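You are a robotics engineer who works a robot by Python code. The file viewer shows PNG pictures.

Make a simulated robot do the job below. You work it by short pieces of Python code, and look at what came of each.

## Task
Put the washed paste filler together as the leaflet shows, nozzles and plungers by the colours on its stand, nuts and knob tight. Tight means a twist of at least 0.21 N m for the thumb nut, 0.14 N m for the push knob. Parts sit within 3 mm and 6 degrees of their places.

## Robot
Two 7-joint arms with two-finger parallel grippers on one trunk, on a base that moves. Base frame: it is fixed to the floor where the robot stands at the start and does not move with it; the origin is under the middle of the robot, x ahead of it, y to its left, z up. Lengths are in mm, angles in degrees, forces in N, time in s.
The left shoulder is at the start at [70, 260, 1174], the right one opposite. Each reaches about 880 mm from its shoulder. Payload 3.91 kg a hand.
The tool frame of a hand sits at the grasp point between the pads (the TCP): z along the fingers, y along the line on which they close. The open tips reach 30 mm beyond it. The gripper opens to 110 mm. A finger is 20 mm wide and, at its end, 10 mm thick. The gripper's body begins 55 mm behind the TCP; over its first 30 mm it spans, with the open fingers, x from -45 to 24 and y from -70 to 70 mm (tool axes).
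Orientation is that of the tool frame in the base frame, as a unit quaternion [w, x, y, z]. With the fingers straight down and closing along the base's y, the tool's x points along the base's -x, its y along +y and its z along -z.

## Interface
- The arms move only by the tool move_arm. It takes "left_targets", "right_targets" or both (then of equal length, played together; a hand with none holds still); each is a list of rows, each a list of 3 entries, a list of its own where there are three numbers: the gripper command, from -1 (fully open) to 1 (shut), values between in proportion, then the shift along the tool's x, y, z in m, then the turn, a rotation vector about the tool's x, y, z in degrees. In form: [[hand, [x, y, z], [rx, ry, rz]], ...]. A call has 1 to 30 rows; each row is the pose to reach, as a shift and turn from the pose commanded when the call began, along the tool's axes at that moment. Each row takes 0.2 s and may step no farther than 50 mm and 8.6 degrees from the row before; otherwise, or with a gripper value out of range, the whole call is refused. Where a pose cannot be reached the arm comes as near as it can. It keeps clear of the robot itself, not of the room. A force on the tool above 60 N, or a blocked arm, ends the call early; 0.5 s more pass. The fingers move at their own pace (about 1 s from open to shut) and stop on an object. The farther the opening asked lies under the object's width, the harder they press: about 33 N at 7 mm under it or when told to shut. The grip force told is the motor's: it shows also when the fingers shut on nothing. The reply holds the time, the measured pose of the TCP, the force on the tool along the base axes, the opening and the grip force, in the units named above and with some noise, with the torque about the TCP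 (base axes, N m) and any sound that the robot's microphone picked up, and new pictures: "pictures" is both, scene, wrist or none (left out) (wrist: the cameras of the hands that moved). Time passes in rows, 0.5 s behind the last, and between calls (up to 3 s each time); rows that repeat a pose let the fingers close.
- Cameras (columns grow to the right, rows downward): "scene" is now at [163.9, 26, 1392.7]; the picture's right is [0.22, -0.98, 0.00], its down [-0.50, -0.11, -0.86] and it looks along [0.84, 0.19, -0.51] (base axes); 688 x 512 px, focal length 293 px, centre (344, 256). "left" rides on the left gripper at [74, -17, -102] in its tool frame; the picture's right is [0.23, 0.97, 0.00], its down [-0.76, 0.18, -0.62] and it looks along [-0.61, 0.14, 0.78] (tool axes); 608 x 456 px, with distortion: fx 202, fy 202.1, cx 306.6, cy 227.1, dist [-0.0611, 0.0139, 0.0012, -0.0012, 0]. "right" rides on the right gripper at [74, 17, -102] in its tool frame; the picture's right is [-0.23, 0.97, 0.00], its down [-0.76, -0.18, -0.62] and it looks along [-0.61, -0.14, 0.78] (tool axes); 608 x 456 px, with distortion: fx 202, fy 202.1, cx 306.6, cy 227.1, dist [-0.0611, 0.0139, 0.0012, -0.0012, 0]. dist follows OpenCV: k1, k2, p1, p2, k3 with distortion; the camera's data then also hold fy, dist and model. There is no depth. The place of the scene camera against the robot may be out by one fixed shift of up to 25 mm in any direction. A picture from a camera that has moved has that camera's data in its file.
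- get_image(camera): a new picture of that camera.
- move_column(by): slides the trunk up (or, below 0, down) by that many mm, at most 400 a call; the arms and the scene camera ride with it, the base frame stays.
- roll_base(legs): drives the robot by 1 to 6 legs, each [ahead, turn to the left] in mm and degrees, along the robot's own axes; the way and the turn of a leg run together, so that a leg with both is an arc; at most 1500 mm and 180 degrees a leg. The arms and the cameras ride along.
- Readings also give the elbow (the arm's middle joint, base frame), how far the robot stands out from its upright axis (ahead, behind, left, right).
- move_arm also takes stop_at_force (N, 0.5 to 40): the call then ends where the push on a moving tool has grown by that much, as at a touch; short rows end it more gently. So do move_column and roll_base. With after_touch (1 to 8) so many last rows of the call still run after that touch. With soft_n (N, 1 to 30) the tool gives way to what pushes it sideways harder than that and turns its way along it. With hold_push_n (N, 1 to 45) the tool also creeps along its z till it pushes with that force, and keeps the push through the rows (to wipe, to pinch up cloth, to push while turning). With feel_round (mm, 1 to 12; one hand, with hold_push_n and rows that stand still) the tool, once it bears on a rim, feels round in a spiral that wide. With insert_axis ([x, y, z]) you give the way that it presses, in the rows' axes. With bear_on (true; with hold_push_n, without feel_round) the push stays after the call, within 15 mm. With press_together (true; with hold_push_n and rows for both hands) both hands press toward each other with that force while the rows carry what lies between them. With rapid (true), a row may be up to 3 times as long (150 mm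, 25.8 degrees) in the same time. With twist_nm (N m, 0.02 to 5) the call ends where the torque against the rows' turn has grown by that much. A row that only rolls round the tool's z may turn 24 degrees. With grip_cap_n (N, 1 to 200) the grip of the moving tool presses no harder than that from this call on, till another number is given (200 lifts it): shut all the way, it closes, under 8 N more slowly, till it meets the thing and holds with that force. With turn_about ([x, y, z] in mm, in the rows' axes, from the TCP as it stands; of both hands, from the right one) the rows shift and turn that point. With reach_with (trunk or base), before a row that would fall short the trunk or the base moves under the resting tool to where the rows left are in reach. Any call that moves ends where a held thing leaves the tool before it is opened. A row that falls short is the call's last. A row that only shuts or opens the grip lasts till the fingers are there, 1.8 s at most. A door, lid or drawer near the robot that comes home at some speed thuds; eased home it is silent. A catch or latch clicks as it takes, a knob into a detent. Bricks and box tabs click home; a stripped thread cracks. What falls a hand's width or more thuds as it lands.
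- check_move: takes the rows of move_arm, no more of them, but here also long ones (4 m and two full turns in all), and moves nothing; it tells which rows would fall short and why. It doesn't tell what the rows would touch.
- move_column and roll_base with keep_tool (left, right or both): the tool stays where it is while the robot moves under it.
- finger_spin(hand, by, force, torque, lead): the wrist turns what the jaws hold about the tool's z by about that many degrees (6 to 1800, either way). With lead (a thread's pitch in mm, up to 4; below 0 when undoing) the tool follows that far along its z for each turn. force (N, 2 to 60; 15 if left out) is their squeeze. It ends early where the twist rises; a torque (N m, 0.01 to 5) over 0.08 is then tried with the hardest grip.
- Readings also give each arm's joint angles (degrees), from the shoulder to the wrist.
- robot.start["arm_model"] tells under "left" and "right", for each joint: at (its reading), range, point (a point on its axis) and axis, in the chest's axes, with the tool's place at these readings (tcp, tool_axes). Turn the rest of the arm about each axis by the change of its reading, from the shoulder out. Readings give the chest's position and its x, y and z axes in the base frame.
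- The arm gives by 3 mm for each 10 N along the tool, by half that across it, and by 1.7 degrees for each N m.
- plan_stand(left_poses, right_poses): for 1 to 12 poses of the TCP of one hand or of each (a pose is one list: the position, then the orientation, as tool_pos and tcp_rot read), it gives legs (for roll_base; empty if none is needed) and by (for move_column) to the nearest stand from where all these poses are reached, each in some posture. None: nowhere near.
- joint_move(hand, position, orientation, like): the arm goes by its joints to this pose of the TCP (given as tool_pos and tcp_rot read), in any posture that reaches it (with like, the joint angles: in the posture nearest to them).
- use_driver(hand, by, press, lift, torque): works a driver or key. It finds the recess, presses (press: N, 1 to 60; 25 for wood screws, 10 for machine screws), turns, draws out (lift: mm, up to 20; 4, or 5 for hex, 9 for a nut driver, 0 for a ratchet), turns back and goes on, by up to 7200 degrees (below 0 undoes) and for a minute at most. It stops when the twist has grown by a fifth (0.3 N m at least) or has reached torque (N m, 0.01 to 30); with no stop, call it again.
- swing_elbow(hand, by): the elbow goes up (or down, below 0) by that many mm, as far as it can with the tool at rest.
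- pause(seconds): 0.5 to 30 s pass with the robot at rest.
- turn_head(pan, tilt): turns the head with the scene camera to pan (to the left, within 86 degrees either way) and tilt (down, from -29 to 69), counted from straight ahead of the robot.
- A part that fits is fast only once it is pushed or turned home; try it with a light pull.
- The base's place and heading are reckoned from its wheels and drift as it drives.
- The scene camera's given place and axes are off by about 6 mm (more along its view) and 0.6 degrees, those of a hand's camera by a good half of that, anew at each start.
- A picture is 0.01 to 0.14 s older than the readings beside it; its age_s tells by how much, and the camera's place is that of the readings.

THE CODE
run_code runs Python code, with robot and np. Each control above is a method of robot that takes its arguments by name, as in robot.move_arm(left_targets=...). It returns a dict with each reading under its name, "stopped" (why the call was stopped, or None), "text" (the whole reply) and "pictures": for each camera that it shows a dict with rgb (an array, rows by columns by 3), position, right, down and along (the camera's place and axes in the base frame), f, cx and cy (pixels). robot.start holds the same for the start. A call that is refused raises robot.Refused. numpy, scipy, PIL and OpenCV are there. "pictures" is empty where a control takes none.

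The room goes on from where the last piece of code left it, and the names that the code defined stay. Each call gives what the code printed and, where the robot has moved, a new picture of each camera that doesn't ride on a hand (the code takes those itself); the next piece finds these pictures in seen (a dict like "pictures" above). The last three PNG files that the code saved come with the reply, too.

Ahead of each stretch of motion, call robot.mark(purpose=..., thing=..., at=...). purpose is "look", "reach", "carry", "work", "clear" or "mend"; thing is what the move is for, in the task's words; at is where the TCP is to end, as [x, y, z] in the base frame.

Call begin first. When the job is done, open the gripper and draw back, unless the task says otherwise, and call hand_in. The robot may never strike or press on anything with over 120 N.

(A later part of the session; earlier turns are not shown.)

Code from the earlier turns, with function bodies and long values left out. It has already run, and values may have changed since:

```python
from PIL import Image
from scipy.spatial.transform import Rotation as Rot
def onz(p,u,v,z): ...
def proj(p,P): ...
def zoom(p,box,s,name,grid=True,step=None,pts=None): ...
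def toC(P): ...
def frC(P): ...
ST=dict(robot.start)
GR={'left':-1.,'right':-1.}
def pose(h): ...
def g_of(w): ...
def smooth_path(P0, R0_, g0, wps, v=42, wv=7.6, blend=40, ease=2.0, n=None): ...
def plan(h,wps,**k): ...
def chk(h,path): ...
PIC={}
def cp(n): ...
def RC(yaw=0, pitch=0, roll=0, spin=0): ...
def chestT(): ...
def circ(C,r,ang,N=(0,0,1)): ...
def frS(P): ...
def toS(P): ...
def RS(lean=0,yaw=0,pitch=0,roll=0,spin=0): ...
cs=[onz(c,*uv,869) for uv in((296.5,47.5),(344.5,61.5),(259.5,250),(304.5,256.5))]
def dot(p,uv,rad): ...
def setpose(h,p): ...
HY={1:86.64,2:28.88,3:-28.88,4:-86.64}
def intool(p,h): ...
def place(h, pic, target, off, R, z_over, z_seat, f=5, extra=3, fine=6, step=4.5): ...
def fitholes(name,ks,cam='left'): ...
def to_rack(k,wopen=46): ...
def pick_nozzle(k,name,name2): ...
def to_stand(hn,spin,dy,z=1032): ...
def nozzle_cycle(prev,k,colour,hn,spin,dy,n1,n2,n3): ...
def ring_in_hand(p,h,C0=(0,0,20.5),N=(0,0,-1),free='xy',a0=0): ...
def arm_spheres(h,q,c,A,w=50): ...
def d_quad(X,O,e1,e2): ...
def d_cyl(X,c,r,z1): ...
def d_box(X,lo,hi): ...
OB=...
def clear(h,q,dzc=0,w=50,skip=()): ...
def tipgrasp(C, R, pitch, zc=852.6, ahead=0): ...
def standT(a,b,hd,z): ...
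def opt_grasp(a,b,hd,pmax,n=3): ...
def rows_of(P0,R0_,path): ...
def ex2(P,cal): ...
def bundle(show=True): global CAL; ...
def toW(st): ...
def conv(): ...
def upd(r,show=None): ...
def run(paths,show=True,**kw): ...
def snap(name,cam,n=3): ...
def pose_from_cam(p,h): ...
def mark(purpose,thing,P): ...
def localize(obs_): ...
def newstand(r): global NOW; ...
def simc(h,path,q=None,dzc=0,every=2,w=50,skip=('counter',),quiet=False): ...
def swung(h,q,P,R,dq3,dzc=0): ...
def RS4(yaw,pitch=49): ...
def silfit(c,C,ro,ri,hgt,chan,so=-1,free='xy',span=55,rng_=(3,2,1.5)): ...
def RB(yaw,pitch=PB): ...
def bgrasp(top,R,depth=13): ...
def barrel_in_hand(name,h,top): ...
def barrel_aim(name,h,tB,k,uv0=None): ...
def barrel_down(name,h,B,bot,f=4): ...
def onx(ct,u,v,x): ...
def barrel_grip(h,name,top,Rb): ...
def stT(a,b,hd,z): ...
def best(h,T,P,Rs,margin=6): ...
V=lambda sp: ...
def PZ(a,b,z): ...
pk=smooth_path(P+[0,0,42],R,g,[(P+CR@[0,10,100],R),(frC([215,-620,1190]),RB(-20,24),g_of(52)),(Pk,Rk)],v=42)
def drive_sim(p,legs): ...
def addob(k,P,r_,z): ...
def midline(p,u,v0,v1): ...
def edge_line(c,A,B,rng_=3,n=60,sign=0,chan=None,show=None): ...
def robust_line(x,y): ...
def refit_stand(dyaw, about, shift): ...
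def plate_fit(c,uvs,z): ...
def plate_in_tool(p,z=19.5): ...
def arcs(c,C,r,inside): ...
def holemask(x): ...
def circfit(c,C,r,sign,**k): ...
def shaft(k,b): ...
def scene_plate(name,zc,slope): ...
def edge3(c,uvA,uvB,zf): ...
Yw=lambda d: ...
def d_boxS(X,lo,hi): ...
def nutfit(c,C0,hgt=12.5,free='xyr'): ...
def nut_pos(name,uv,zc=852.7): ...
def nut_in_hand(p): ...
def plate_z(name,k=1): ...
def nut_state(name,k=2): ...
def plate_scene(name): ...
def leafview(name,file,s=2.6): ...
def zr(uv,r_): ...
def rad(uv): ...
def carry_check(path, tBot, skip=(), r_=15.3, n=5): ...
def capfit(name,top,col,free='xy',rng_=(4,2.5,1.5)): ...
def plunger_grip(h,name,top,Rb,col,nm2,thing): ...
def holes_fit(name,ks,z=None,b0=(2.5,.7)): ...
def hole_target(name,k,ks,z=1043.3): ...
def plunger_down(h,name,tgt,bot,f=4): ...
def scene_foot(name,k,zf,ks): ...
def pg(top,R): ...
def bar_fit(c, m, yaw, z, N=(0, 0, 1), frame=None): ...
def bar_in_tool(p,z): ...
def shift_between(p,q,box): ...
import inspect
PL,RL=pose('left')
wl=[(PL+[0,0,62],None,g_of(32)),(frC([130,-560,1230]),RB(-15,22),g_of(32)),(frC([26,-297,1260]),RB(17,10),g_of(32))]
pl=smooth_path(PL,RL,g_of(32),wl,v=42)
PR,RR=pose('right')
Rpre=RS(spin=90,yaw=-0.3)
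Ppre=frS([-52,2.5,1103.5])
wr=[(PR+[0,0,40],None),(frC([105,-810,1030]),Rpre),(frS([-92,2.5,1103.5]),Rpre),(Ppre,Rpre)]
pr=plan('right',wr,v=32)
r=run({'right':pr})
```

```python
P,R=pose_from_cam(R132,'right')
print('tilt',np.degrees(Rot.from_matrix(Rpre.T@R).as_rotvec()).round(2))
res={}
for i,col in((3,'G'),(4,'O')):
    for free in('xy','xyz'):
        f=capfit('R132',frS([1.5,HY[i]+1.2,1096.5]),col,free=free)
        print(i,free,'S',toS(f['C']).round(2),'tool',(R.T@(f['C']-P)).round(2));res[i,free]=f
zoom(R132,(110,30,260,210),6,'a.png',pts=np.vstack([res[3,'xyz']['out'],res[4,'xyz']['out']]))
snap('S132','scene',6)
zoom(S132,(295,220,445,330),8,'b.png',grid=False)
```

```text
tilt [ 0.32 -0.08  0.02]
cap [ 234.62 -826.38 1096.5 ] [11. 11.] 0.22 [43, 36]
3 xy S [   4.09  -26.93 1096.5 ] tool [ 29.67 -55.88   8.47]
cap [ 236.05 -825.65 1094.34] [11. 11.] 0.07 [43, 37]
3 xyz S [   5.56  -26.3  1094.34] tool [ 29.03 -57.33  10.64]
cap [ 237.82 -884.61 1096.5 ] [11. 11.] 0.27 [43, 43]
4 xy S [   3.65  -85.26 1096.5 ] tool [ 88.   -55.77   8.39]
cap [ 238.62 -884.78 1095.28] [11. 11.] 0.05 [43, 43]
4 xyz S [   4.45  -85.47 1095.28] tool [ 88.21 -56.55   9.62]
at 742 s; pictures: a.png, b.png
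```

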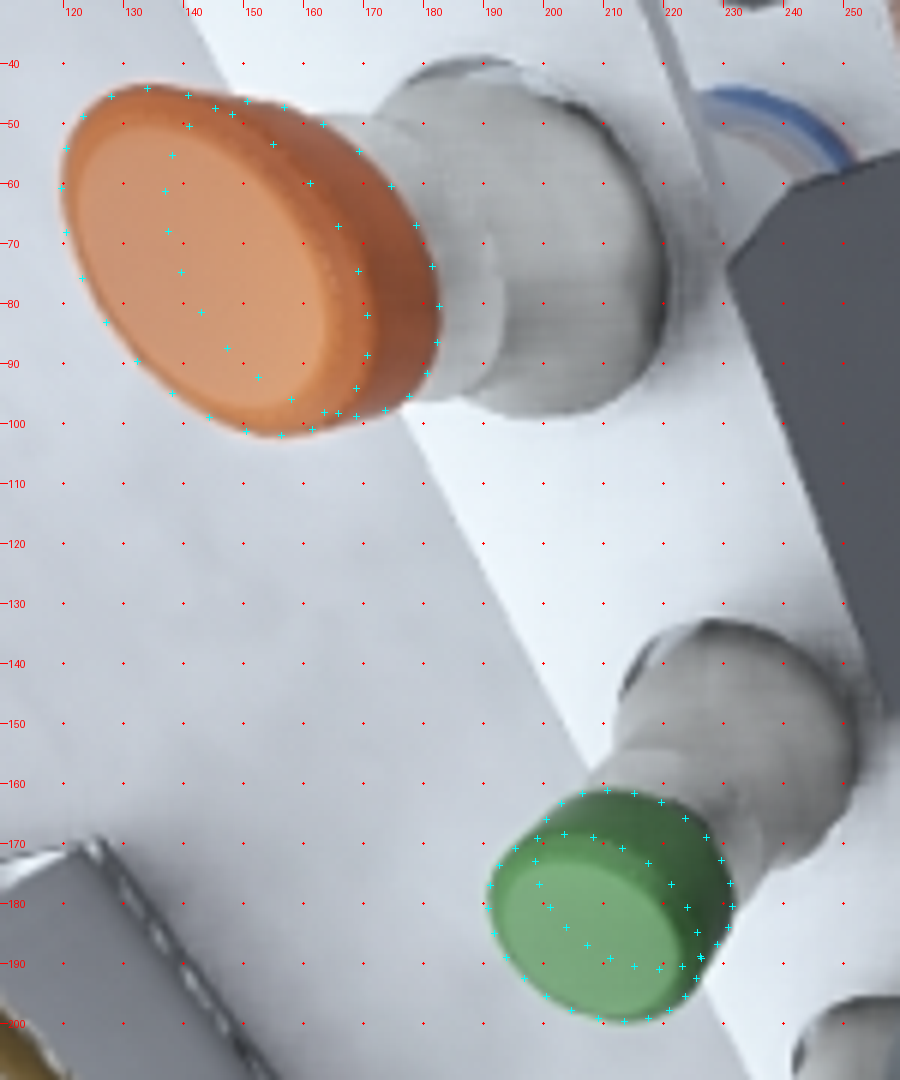

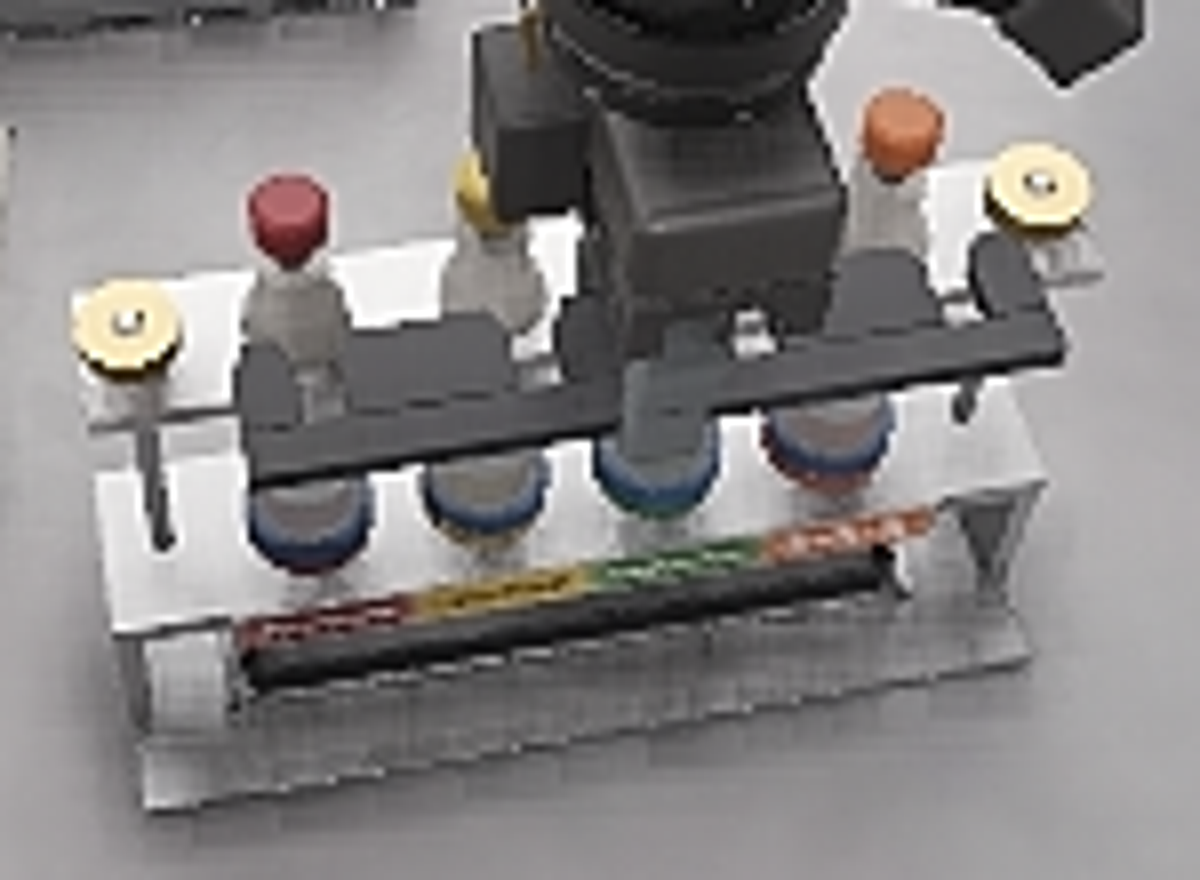

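```python
P,R=setpose('right',R132)
Rt=Rpre
ex,ey,ez=Rt[:,0],Rt[:,1],Rt[:,2]
Pa=P-0.9*ex+3.3*ez
g=GR['right']
ds=[5,10,15,20,24,28,32,36,40,44,47.5,50.5,53,54.8,56,56.5]
path=[]
for d in ds:
    k=min(1,d/15)
    path.append((P+(Pa-P)*k-ey*d,Rt,g))
mark('carry','push bar',path[-1][0])
r=run({'right':path},stop_at_force=4)
snap('R133','right',4);snap('S133','scene',4)
P2,R2=pose_from_cam(R133,'right');print(toS(P2).round(2),np.degrees(Rot.from_matrix(Rpre.T@R2).as_rotvec()).round(2))
zoom(R133,(180,0,400,280),4,'a.png')
zoom(S133,(295,200,445,330),8,'b.png',grid=False)
print(bar_in_tool(R133,22.3))
for i,col in((3,'G'),(4,'O')):
    for free in('xyz',):
        f=capfit('R133',frS([4.5,HY[i]+1.8,1095]),col,free=free)
        print(i,free,'S',toS(f['C']).round(2),'tool',(R2.T@(f['C']-P2)).round(2))
```

```text
right C [ 204.9 -797.4 1101. ] F [-2.0, -0.8, -0.9] T [-0.04, 0.05, -0.04] w 41.4 g 33.1 q [99, 37, -116, 117, -68, -3, 92] elb [  203. -1017.  1453.]
  t 744.5 stopped: stopped in row 9 (right hand): the force on the tool changed by as much as was asked; the commanded pose now lies on the row's line, as far along as t ['stops so far: 1']
[ -22.      3.65 1101.57] [0.25 0.01 0.07]
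{'front': (np.float64(20.61), np.float64(0.06), np.float64(0.05), 40), 'toothR': (np.float64(-21.61), np.float64(0.37), np.float64(0.03), 40), 's4L': (np.float64(83.22), np.float64(-0.32), np.float64(0.06), 38), 's3R': (np.float64(36.56), np.float64(-0.25), np.float64(0.04), 38), 's2R': (np.float64(-22.03), np.float64(-1.98), np.float64(0.09), 40)}
cap [ 236.8  -825.64 1095.42] [11. 11.] 0.14 [43, 42]
3 xyz S [   6.31  -26.34 1095.42] tool [ 29.8  -28.48   6.28]
cap [ 239.13 -885.37 1096.41] [11. 11.] 0.09 [43, 43]
4 xyz S [   4.92  -86.09 1096.41] tool [ 89.56 -27.48   5.29]
at 745 s; pictures: scene, a.png, b.png
```

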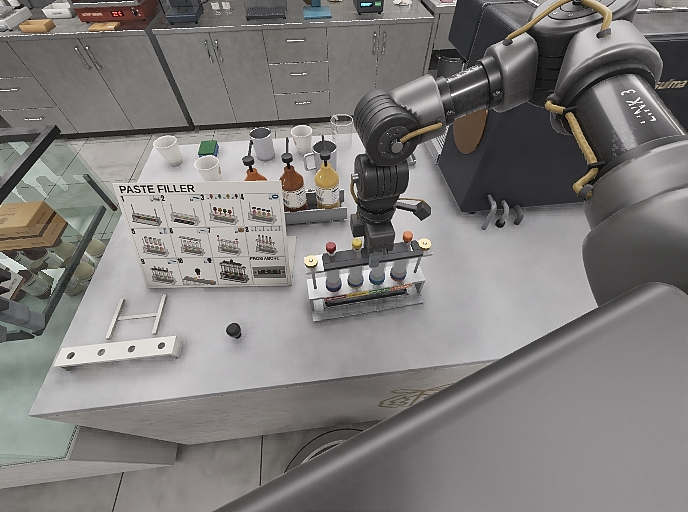

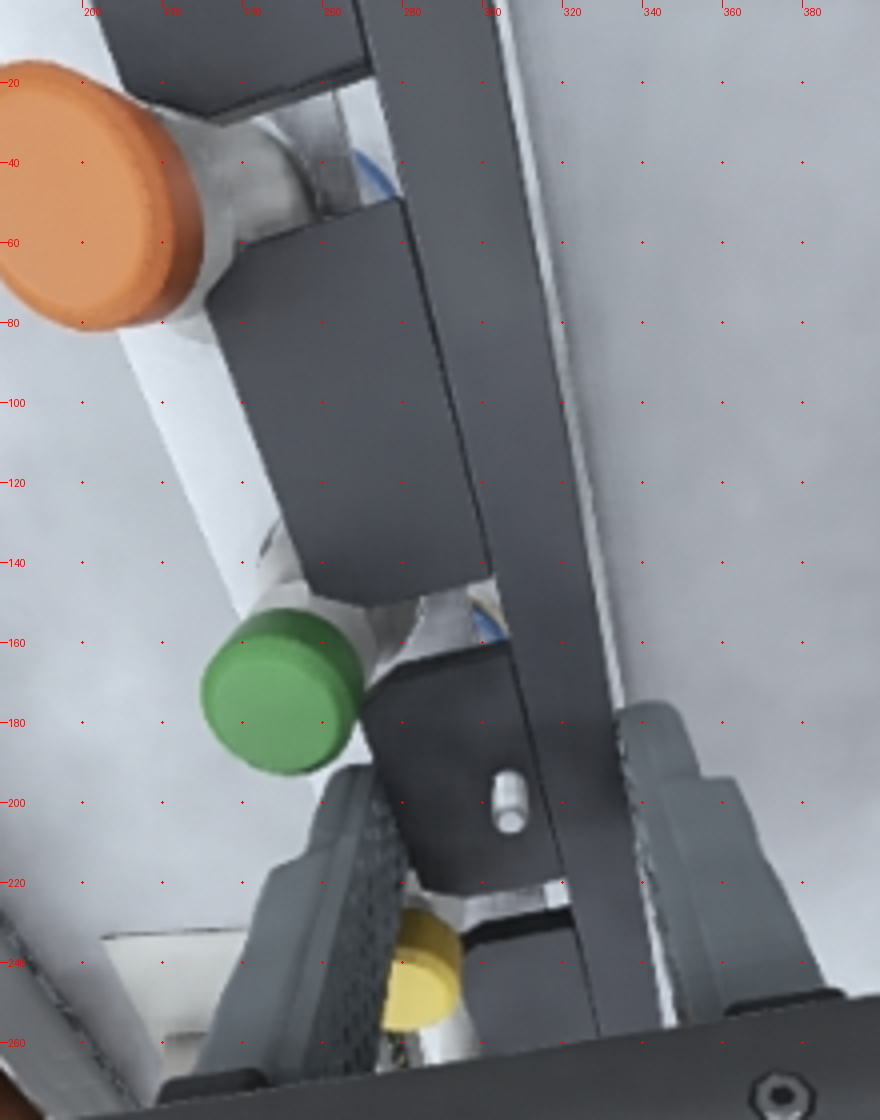

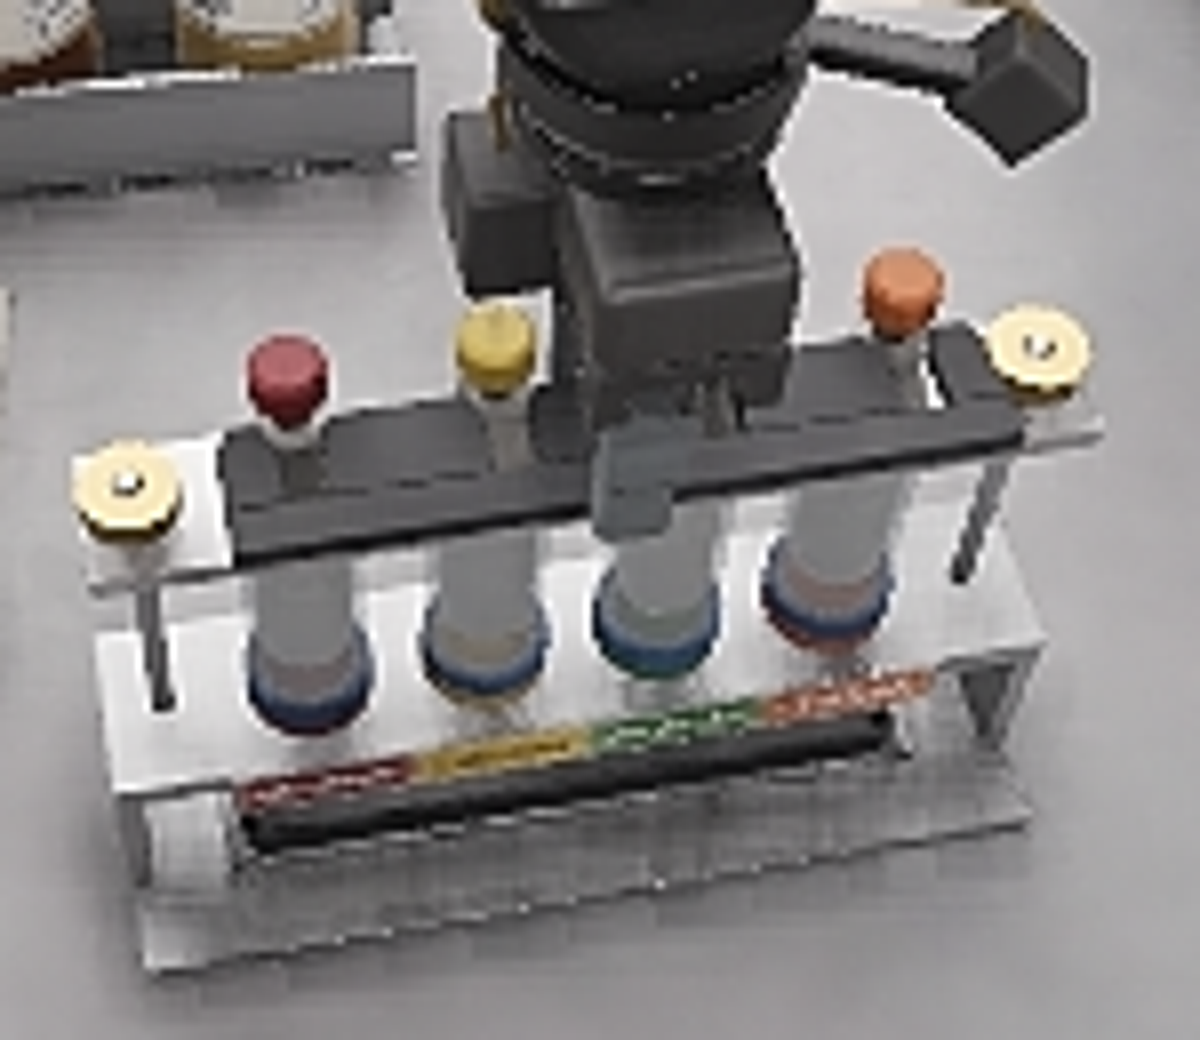

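```python
r=upd(robot.pause(seconds=1.0),'right')
print(r['text'])
f=res[4,'xyz'];c=cp('R132')
top=f['C']
d=np.array(c['position'])-top;a0=np.degrees(np.arctan2(d[1],d[0]))
pts=np.vstack([proj(c,circ(top+[0,0,dz],rr,np.radians(np.arange(-90,91,10.)+a0))) for dz,rr in((-25,11),)])
im=zoom(R132,(140,30,230,110),12,'a.png',pts=pts)
a=np.array(R132['rgb'],float)[30:110,140:230].mean(2);a=np.clip((a-110)/(200-110),0,1)*255
Image.fromarray(a.astype(np.uint8)).resize((1080,960),Image.BICUBIC).save('b.png')
print(list(PIC)[-80:])
```

```text
right C [ 204.7 -797.3 1101.1] F [-0.9, -0.5, -1.7] T [0.0, -0.03, 0.01] w 41.4 g 33.3 q [99, 37, -116, 117, -68, -3, 92] elb [  203. -1017.  1453.]
  t 745.6 stopped: None ['stops so far: 1']
clock: 745.6
left_tool_pos: [559.2, 245.7, 1261.0]
left_tcp_rot: [-0.021, 0.964, 0.254, 0.081]
left_contact_force: [-0.4, -0.3, 0.7]
left_mean force: [-0.22, -0.05, -0.06]
left_wrist_torque: [0.0, -0.01, 0.02]
left_gripper_width: 32.0
left_grip_force: 0.2
left_joint angles: [126.4, 42.2, -116.6, 134.7, -70.7, 8.3, -0.9]
left_elbow: [356.5, 377.2, 1583.9]
right_tool_pos: [843.8, -204.5, 1101.1]
right_tcp_rot: [-0.001, 0.798, -0.603, -0.001]
right_contact_force: [-0.9, -0.5, -1.7]
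right_mean force: [-0.88, -0.54, -0.9]
right_wrist_torque: [0.0, -0.03, 0.01]
right_gripper_width: 41.4
right_grip_force: 33.3
right_joint angles: [99.0, 36.6, -116.0, 117.2, -68.2, -2.9, 92.3]
right_elbow: [890.6, -419.2, 1453.4]
trunk travel left (down, up): [-929.0, 11.0]
robot x, y, heading: [325.9, -201.6, 29.8]
stands out: [515.0, 284.0, 571.0, 540.0]
chest position: [323.9, -208.7, 1419.2]
chest axes: [[0.868, 0.4966, -0.0001], [-0.4966, 0.868, 0.0], [0.0001, 0.0, 1.0]]
head pan, tilt: [-24.1, 54.0]
stops so far: 1
['R78', 'R79', 'R80', 'S23', 'R81', 'S24', 'R82', 'S25', 'L78', 'R83', 'S26', 'L79', 'R84', 'S27', 'R85', 'S28', 'R86', 'R87', 'R88', 'R89', 'R90', 'S29', 'R91', 'S30', 'L80', 'R92', 'S31', 'R93', 'S32', 'R94', 'R95', 'R96', 'R97', 'R98', 'R99', 'S33', 'R100', 'S34', 'R101', 'R102', 'R103', 'S35', 'R104', 'R105', 'R106', 'S36', 'R107', 'R108', 'R109', 'S37', 'R110', 'S38', 'R111', 'R112', 'R113', 'S39', 'R114', 'S40', 'R115', 'R116', 'R117', 'S41', 'R118', 'R119', 'L81', 'R120', 'L82', 'L83', 'L84', 'S42', 'L85', 'S130', 'L130', 'R130', 'S131', 'R131', 'R132', 'S132', 'R133', 'S133']
at 746 s; pictures: scene, a.png, b.png
```

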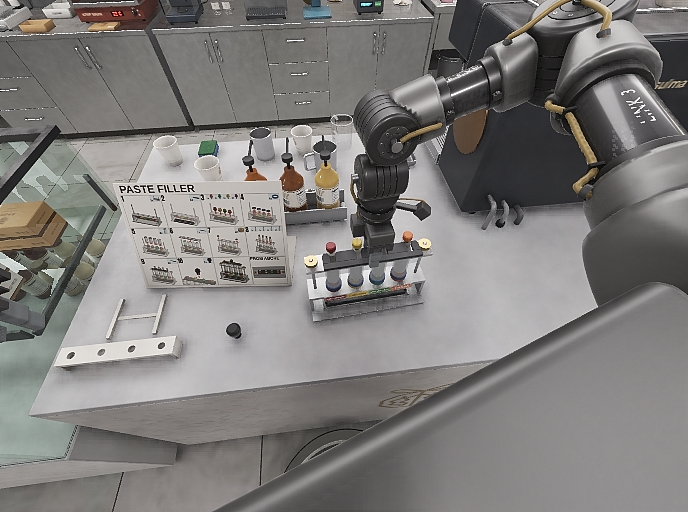

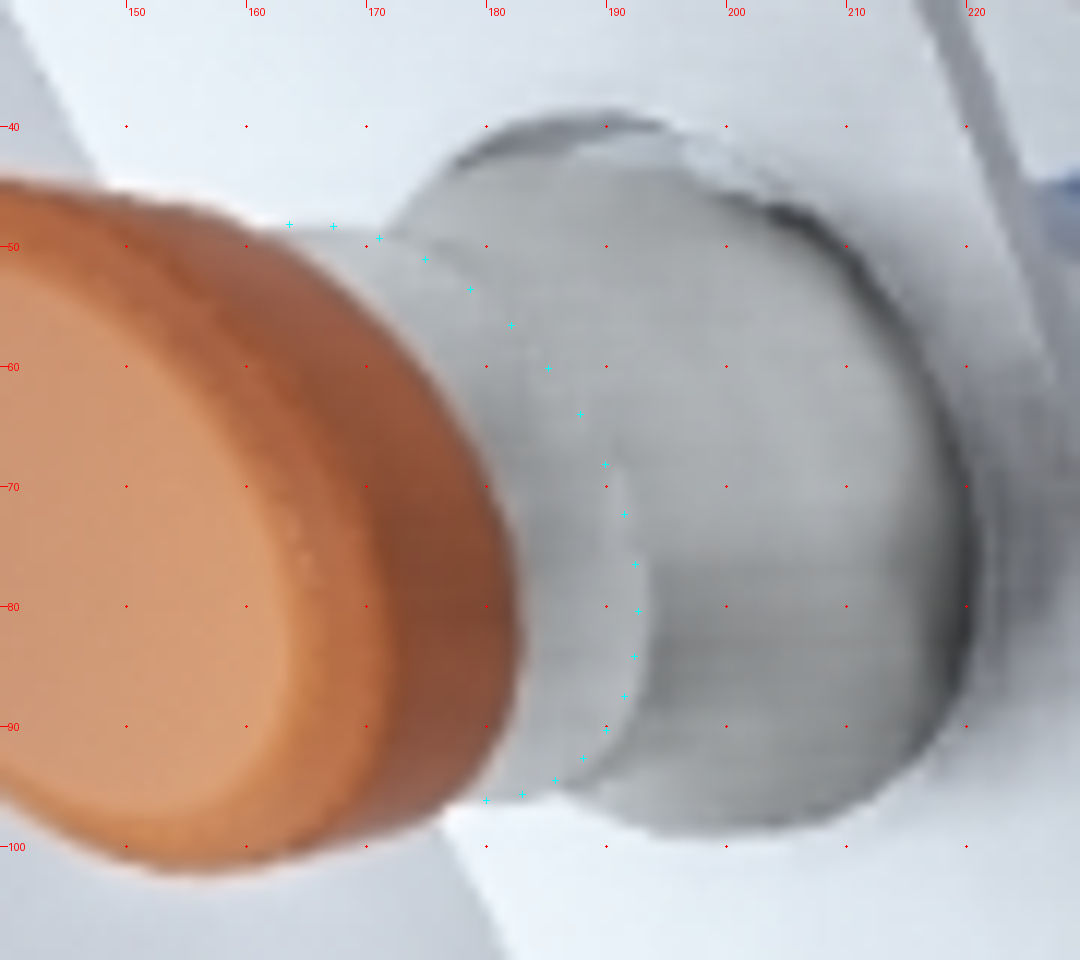

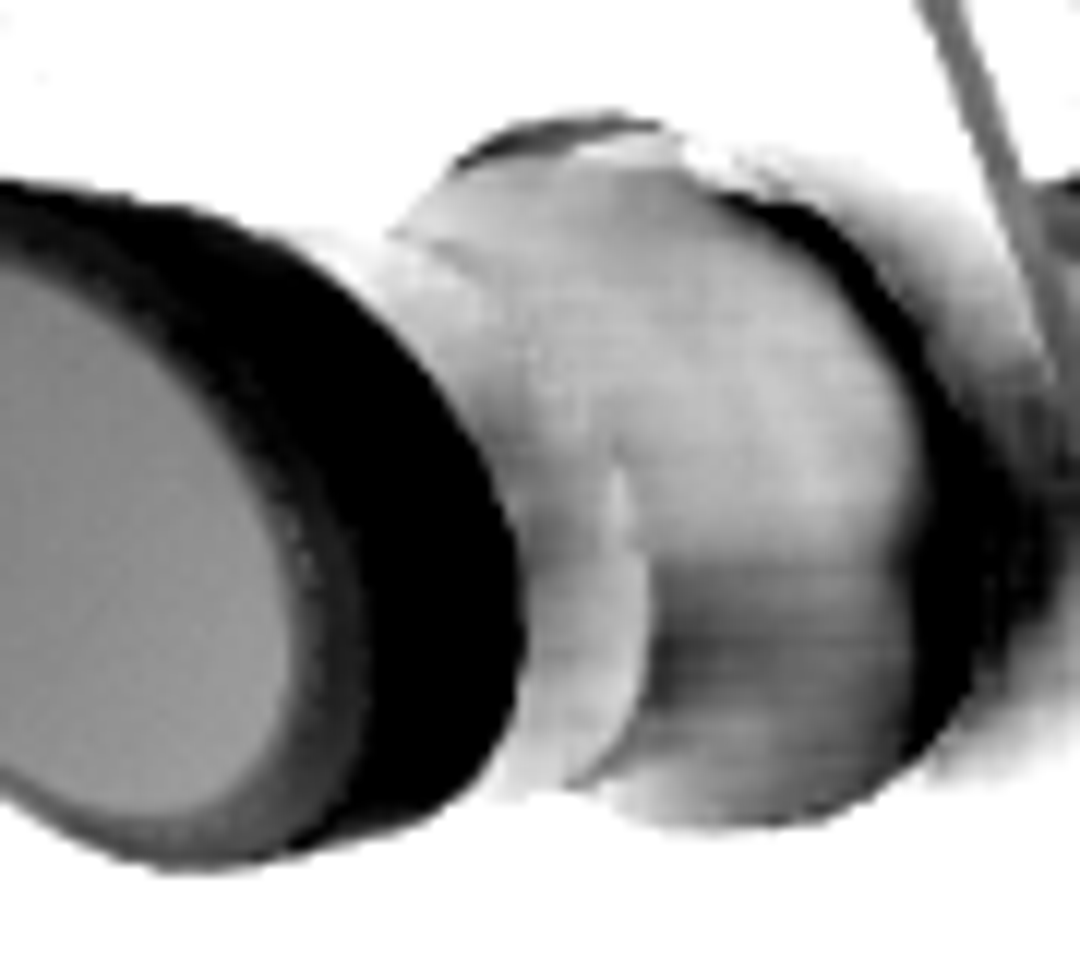

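```python
P,R=setpose('right',R133)
Pb=P-2.0*ez
path=[(P-1.2*ez+ey*0.5,Rt,g),(Pb,Rt,g)]+[(Pb-ey*d,Rt,g) for d in (2,4,6,8,11,14,17,20,22.5,24.5,26,27,27.5)]
mark('carry','push bar',path[-1][0])
r=run({'right':path},stop_at_force=4)
snap('R134','right',4);snap('S134','scene',4)
P2,R2=pose_from_cam(R134,'right');print(toS(P2).round(2),np.degrees(Rot.from_matrix(Rpre.T@R2).as_rotvec()).round(2))
zoom(R134,(180,0,400,280),4,'a.png')
zoom(S134,(295,200,445,330),8,'b.png',grid=False)
print(bar_in_tool(R134,22.3))
for i,col in((3,'G'),(4,'O')):
    for free in('xyz',):
        f=capfit('R134',frS([4.5,HY[i]+1.8,1095]),col,free=free)
        print(i,free,'S',toS(f['C']).round(2),'tool',(R2.T@(f['C']-P2)).round(2))
```

```text
right C [ 233.4 -796.3 1103.3] F [-0.1, -0.3, -1.6] T [-0.02, -0.01, -0.05] w 41.4 g 33.0 q [99, 36, -116, 111, -68, 0, 87] elb [  206. -1012.  1457.]
  t 748.9 stopped: None ['stops so far: 1']
[   4.53    2.02 1103.82] [-0.3  -0.09  0.01]
{'front': (np.float64(20.56), np.float64(0.07), np.float64(0.04), 40), 'toothR': (np.float64(-21.61), np.float64(0.22), np.float64(0.02), 40), 's4L': (np.float64(81.71), np.float64(-12.45), np.float64(0.13), 15), 's3R': (np.float64(36.75), np.float64(0.82), np.float64(0.07), 32), 's2R': (np.float64(-21.52), np.float64(11.58), np.float64(0.19), 40)}
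cap [ 234.11 -827.29 1096.5 ] [11. 11.] 0.17 [43, 43]
3 xyz S [   3.52  -27.82 1096.5 ] tool [29.85  0.8   7.28]
cap [ 237.13 -885.93 1097.67] [11. 11.] 0.08 [27, 38]
4 xyz S [   2.89  -86.53 1097.67] tool [88.56  1.13  6.03]
at 749 s; pictures: scene, a.png, b.png
```

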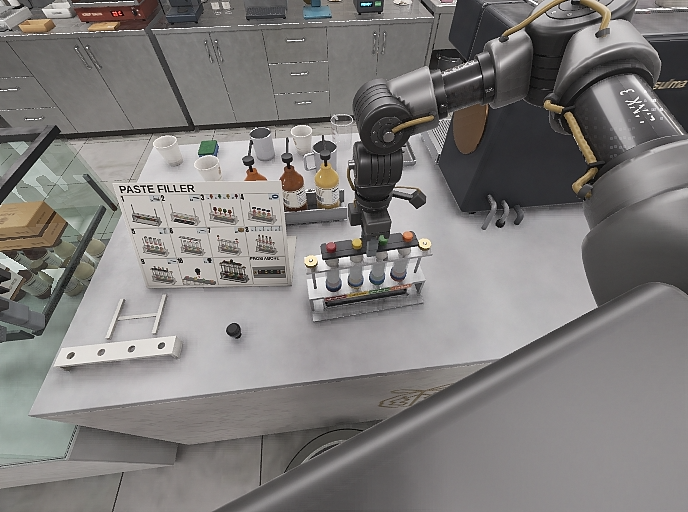

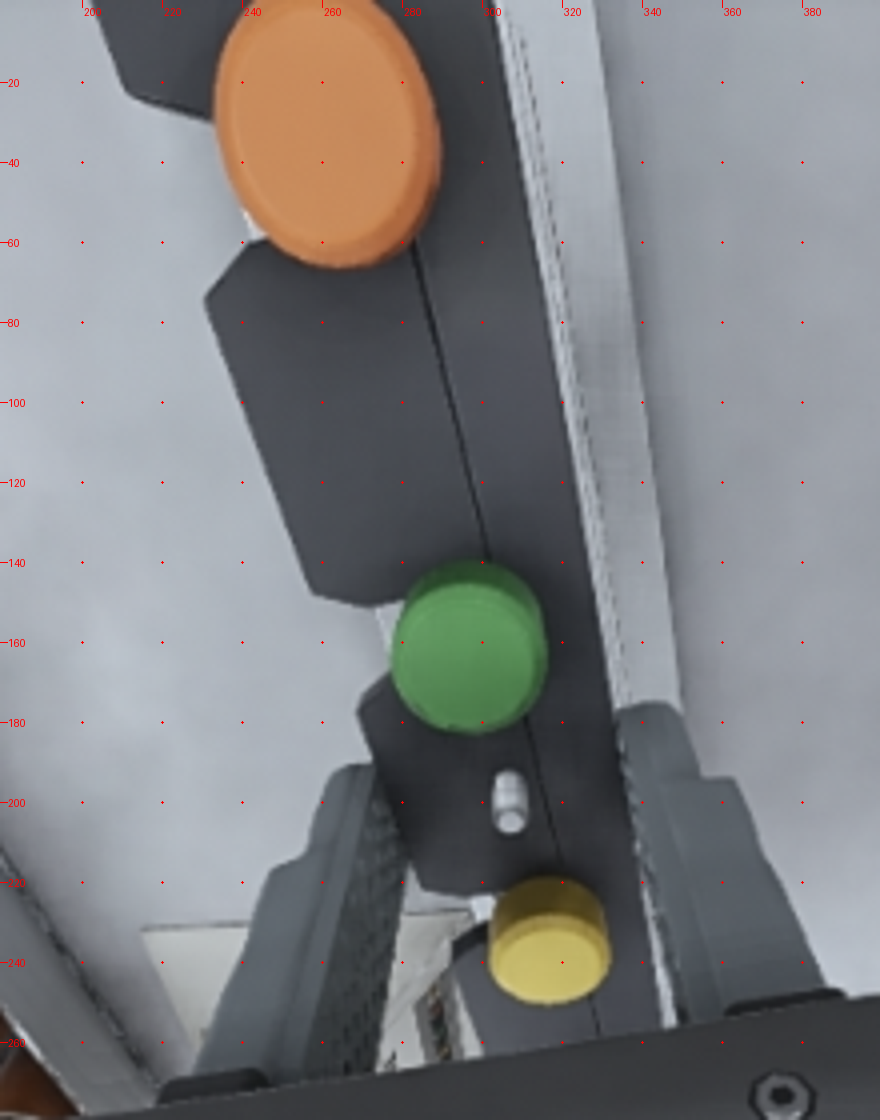

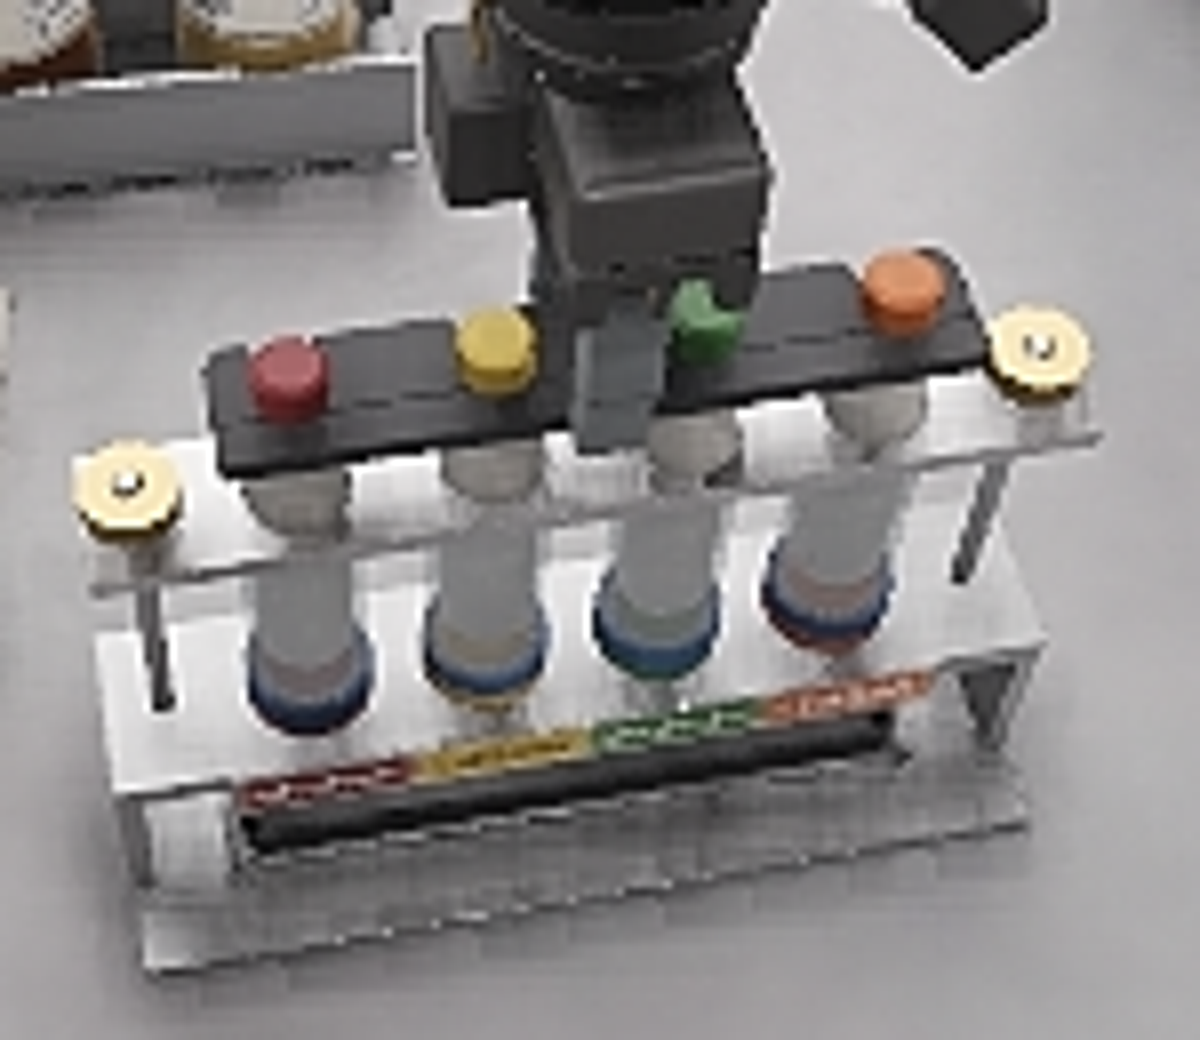

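```python
P,R=setpose('right',R134)
path=[(P+0.7*ez-ey*0.2,Rt,g),(P+1.4*ez-ey*0.3,Rt,g),(P+2.0*ez-ey*0.3,Rt,g),(P+2.4*ez-ey*0.3,Rt,g)]
mark('carry','push bar',path[-1][0])
r=run({'right':path},stop_at_force=3)
snap('R135','right',6);snap('S135','scene',6)
P2,R2=pose_from_cam(R135,'right');print(toS(P2).round(2),np.degrees(Rot.from_matrix(Rpre.T@R2).as_rotvec()).round(2))
zoom(R135,(280,170,340,230),16,'a.png')
zoom(S135,(215,310,255,350),24,'b.png',grid=False)
for i,col in((2,'Y'),(3,'G'),(4,'O')):
    f=capfit('R135',frS([3.5,HY[i]+1,1097]),col,free='xyz')
    print(i,'S',toS(f['C']).round(2),'tool',(R2.T@(f['C']-P2)).round(2))
T=chestT()
for dz in (0,-60,-120,-180):
    for sp in (90,130,165):
        print(dz,sp,best('right',(T[0]+[0,0,dz],T[1]),frC([150,-450,906]),[RC(spin=sp)]))
```

```text
right C [ 233.  -795.6 1101.2] F [-0.4, -0.8, -0.8] T [0.04, 0.0, 0.02] w 41.4 g 32.7 q [99, 36, -116, 111, -68, 0, 87] elb [  206. -1011.  1458.]
  t 750.2 stopped: stopped in row 4 (right hand): the force on the tool changed by as much as was asked; the commanded pose now lies on the row's line, as far along as t ['stops so far: 1']
[   4.86    2.28 1102.52] [0.15 0.02 0.1 ]
cap [ 231.21 -768.29 1096.84] [11. 11.] 0.06 [43, 43]
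2 S [   4.31   31.26 1096.84] tool [-28.97   0.77   5.67]
cap [ 234.76 -827.34 1095.39] [11. 11.] 0.17 [43, 43]
3 S [   4.17  -27.91 1095.39] tool [30.19  0.49  7.14]
cap [ 237.75 -886.26 1096.12] [11. 11.] 0.13 [26, 36]
4 S [   3.49  -86.89 1096.12] tool [89.18  0.77  6.43]
0 90 (14.0, 0, [47, -17, -50, 36, -68, -62, 40])
0 130 (14.1, 0, [47, -17, -50, 36, -68, -62, 0])
0 165 (14.1, 0, [47, -17, -50, 36, -68, -62, -35])
-60 90 (8.1, 0, [67, -17, -89, 45, -78, -21, 76])
-60 130 (8.1, 0, [67, -17, -89, 45, -78, -21, 36])
-60 165 (8.1, 0, [67, -17, -89, 45, -78, -21, 1])
-120 90 (2.4, 0, [78, -17, -100, 55, -78, -5, 89])
-120 130 (2.5, 0, [78, -17, -100, 55, -78, -5, 49])
-120 165 (2.5, 0, [78, -17, -100, 55, -78, -5, 14])
-180 90 (0.0, 0, [90, -17, -107, 64, -75, 7, 99])
-180 130 (0.0, 0, [90, -17, -107, 64, -75, 7, 59])
-180 165 (0.0, 0, [90, -17, -107, 64, -75, 7, 24])
at 750 s; pictures: scene, a.png, b.png
```

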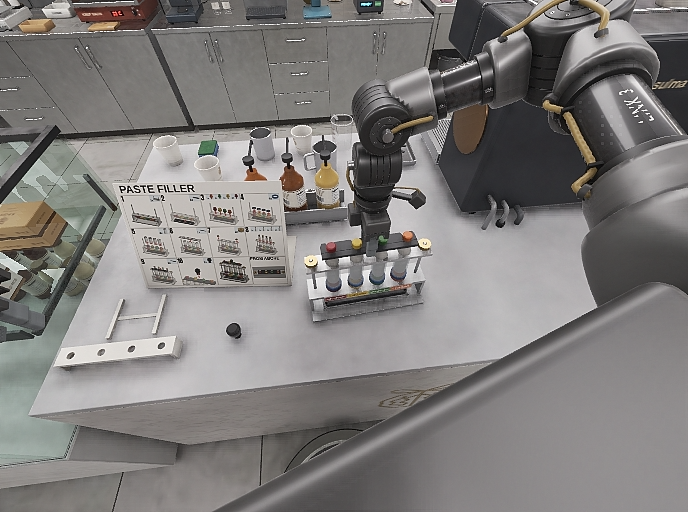

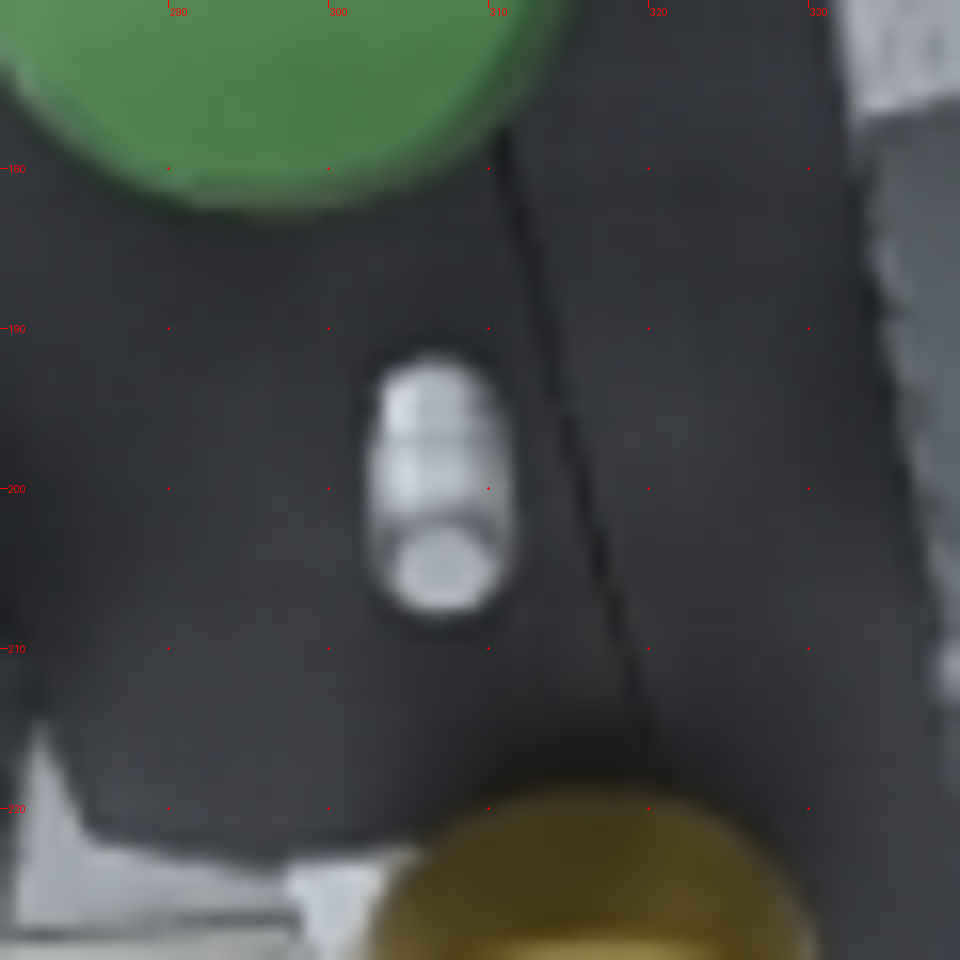

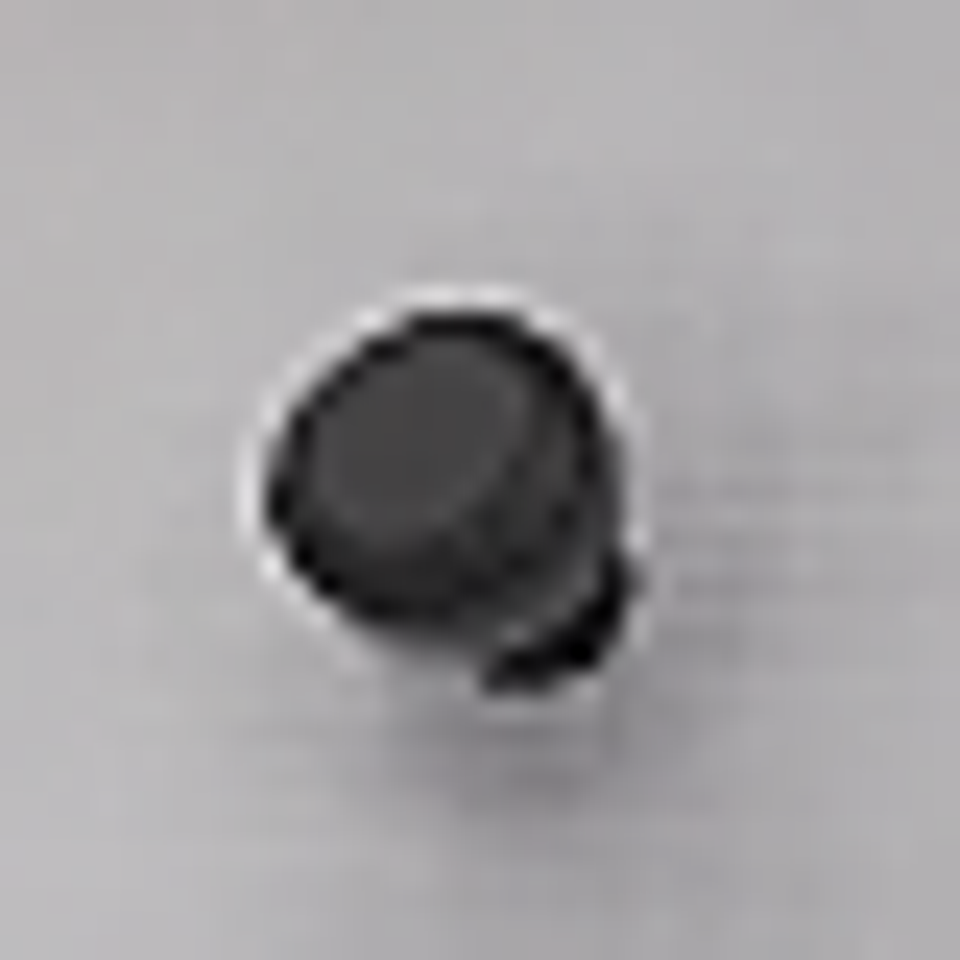

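```python
ct=intool(R135,'right')
for z in (9,10.3,12):
    print(z,onz(ct,(307.0,204.9),z).round(2))
print('base front edge',onz(ct,(306.6,191.8),22.3).round(2))
P,R=setpose('right',R135)
cs=cp('S135');print('knob top',toC(onz(cs,(232.2,327.6),893)).round(1))
KN=frC([150,-450,893])
g1=g_of(58)
for sp in (110,140,165):
    Rk=RC(spin=sp)
    wk=[(P+[0,0,62],None,g1),(frC([160,-640,1150]),RC(spin=(93+sp)/2),g1),(frC([150,-470,1030]),Rk,g1),(KN+[0,0,70],Rk,g1),(KN+[0,0,13],Rk,g1)]
    pk=smooth_path(P,R,g1,wk,v=42)
    print(sp,len(pk),chk('right',pk))
print(simc('right',pk,w=58,every=2))
print(simc('right',pk[-8:],w=58,every=2,dzc=-120))
PL,RL=pose('left')
print(clear('left',np.array(ST['left_joint angles']),-120,32,('counter',))[:3])
print([ (j['range']) for j in robot.start['arm_model']['right']['joints']] if 'joints' in robot.start['arm_model']['right'] else robot.start['arm_model']['right'].keys())
```

```text
Traceback (most recent call last):
  File "code221", line 3, in <module>
    print(z,onz(ct,(307.0,204.9),z).round(2))
            ~~~^^^^^^^^^^^^^^^^^^^^
TypeError: onz() missing 1 required positional argument: 'z'
at 750 s; pictures: none, as the robot has not moved
```

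```python
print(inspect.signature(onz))
for z in (9,10.3,12):
    print(z,onz(ct,307.0,204.9,z).round(2))
print('base front edge',onz(ct,306.6,191.8,22.3).round(2))
P,R=setpose('right',R135)
cs=cp('S135');print('knob top',toC(onz(cs,232.2,327.6,893)).round(1))
KN=frC([150,-450,893])
g1=g_of(58)
for sp in (110,140,165):
    Rk=RC(spin=sp)
    wk=[(P+[0,0,62],None,g1),(frC([160,-640,1150]),RC(spin=(93+sp)/2),g1),(frC([150,-470,1030]),Rk,g1),(KN+[0,0,70],Rk,g1),(KN+[0,0,13],Rk,g1)]
    pk=smooth_path(P,R,g1,wk,v=42)
    print(sp,len(pk),chk('right',pk))
print(simc('right',pk,w=58,every=2))
print(simc('right',pk[-8:],w=58,every=2,dzc=-120))
PL,RL=pose('left')
print(clear('left',np.array(ST['left_joint angles']),-120,32,('counter',))[:3])
print(robot.start['arm_model']['right'])
```

```text
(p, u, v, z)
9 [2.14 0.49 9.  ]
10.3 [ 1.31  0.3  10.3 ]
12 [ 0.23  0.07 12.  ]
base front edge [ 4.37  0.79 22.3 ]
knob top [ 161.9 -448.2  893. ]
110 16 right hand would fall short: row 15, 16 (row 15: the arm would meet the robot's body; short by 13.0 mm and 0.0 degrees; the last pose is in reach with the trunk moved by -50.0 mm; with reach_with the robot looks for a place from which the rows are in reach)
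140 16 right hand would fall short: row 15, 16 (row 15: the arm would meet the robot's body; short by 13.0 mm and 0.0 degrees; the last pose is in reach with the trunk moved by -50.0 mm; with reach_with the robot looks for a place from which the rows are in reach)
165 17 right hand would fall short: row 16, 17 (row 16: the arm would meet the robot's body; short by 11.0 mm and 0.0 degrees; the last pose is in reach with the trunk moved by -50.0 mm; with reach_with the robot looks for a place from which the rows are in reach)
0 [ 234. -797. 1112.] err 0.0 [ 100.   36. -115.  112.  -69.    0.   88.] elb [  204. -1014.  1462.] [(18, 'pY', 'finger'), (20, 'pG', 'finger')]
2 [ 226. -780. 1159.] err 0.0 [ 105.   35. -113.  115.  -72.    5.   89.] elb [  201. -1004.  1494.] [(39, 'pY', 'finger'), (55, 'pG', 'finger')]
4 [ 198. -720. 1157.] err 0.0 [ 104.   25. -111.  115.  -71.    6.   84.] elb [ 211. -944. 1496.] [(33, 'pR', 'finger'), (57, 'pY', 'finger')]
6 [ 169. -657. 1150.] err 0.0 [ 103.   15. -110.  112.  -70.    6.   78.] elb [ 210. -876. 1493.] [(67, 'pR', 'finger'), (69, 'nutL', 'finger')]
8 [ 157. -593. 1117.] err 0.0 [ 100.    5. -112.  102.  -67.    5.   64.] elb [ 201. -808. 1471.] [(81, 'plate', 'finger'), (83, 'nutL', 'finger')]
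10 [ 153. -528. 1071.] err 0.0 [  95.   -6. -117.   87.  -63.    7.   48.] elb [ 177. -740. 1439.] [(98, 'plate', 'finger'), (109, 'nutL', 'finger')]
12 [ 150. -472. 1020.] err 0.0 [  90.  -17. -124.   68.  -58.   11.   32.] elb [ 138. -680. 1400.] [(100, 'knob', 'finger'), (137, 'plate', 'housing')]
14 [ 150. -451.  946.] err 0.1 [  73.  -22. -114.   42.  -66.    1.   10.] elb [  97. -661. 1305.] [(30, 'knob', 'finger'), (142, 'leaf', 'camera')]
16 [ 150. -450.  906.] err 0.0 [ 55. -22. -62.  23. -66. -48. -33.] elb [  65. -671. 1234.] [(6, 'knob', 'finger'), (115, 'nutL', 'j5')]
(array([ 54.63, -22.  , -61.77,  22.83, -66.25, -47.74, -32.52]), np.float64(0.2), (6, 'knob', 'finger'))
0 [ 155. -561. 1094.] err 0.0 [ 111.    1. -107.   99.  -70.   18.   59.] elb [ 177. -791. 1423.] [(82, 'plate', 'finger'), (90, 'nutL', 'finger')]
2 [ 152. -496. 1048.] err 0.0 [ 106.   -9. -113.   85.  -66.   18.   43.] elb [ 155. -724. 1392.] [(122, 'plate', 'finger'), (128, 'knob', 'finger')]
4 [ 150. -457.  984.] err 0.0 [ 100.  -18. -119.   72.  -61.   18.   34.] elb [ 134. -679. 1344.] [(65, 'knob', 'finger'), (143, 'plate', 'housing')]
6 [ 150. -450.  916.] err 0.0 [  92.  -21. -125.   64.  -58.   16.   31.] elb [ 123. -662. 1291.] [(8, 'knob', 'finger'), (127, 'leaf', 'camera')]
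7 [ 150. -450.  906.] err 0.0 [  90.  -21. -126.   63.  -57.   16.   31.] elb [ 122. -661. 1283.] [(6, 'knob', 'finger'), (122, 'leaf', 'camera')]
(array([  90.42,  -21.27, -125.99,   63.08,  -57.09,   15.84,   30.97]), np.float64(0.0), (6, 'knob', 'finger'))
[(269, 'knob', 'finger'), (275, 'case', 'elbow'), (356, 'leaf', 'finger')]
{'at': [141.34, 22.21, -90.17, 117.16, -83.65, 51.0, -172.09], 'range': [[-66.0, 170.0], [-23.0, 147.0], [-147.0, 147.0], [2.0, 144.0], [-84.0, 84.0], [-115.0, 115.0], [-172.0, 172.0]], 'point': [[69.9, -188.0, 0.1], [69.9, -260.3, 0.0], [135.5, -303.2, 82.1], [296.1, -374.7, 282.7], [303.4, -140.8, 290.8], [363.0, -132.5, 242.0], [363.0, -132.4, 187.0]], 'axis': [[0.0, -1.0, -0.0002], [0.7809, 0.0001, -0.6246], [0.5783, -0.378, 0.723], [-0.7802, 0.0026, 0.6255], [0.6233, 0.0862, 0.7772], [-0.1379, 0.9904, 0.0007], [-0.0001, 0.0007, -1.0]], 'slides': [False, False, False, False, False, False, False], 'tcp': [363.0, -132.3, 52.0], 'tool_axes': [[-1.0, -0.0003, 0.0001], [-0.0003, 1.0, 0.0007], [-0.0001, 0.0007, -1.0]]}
at 750 s; pictures: scene
```

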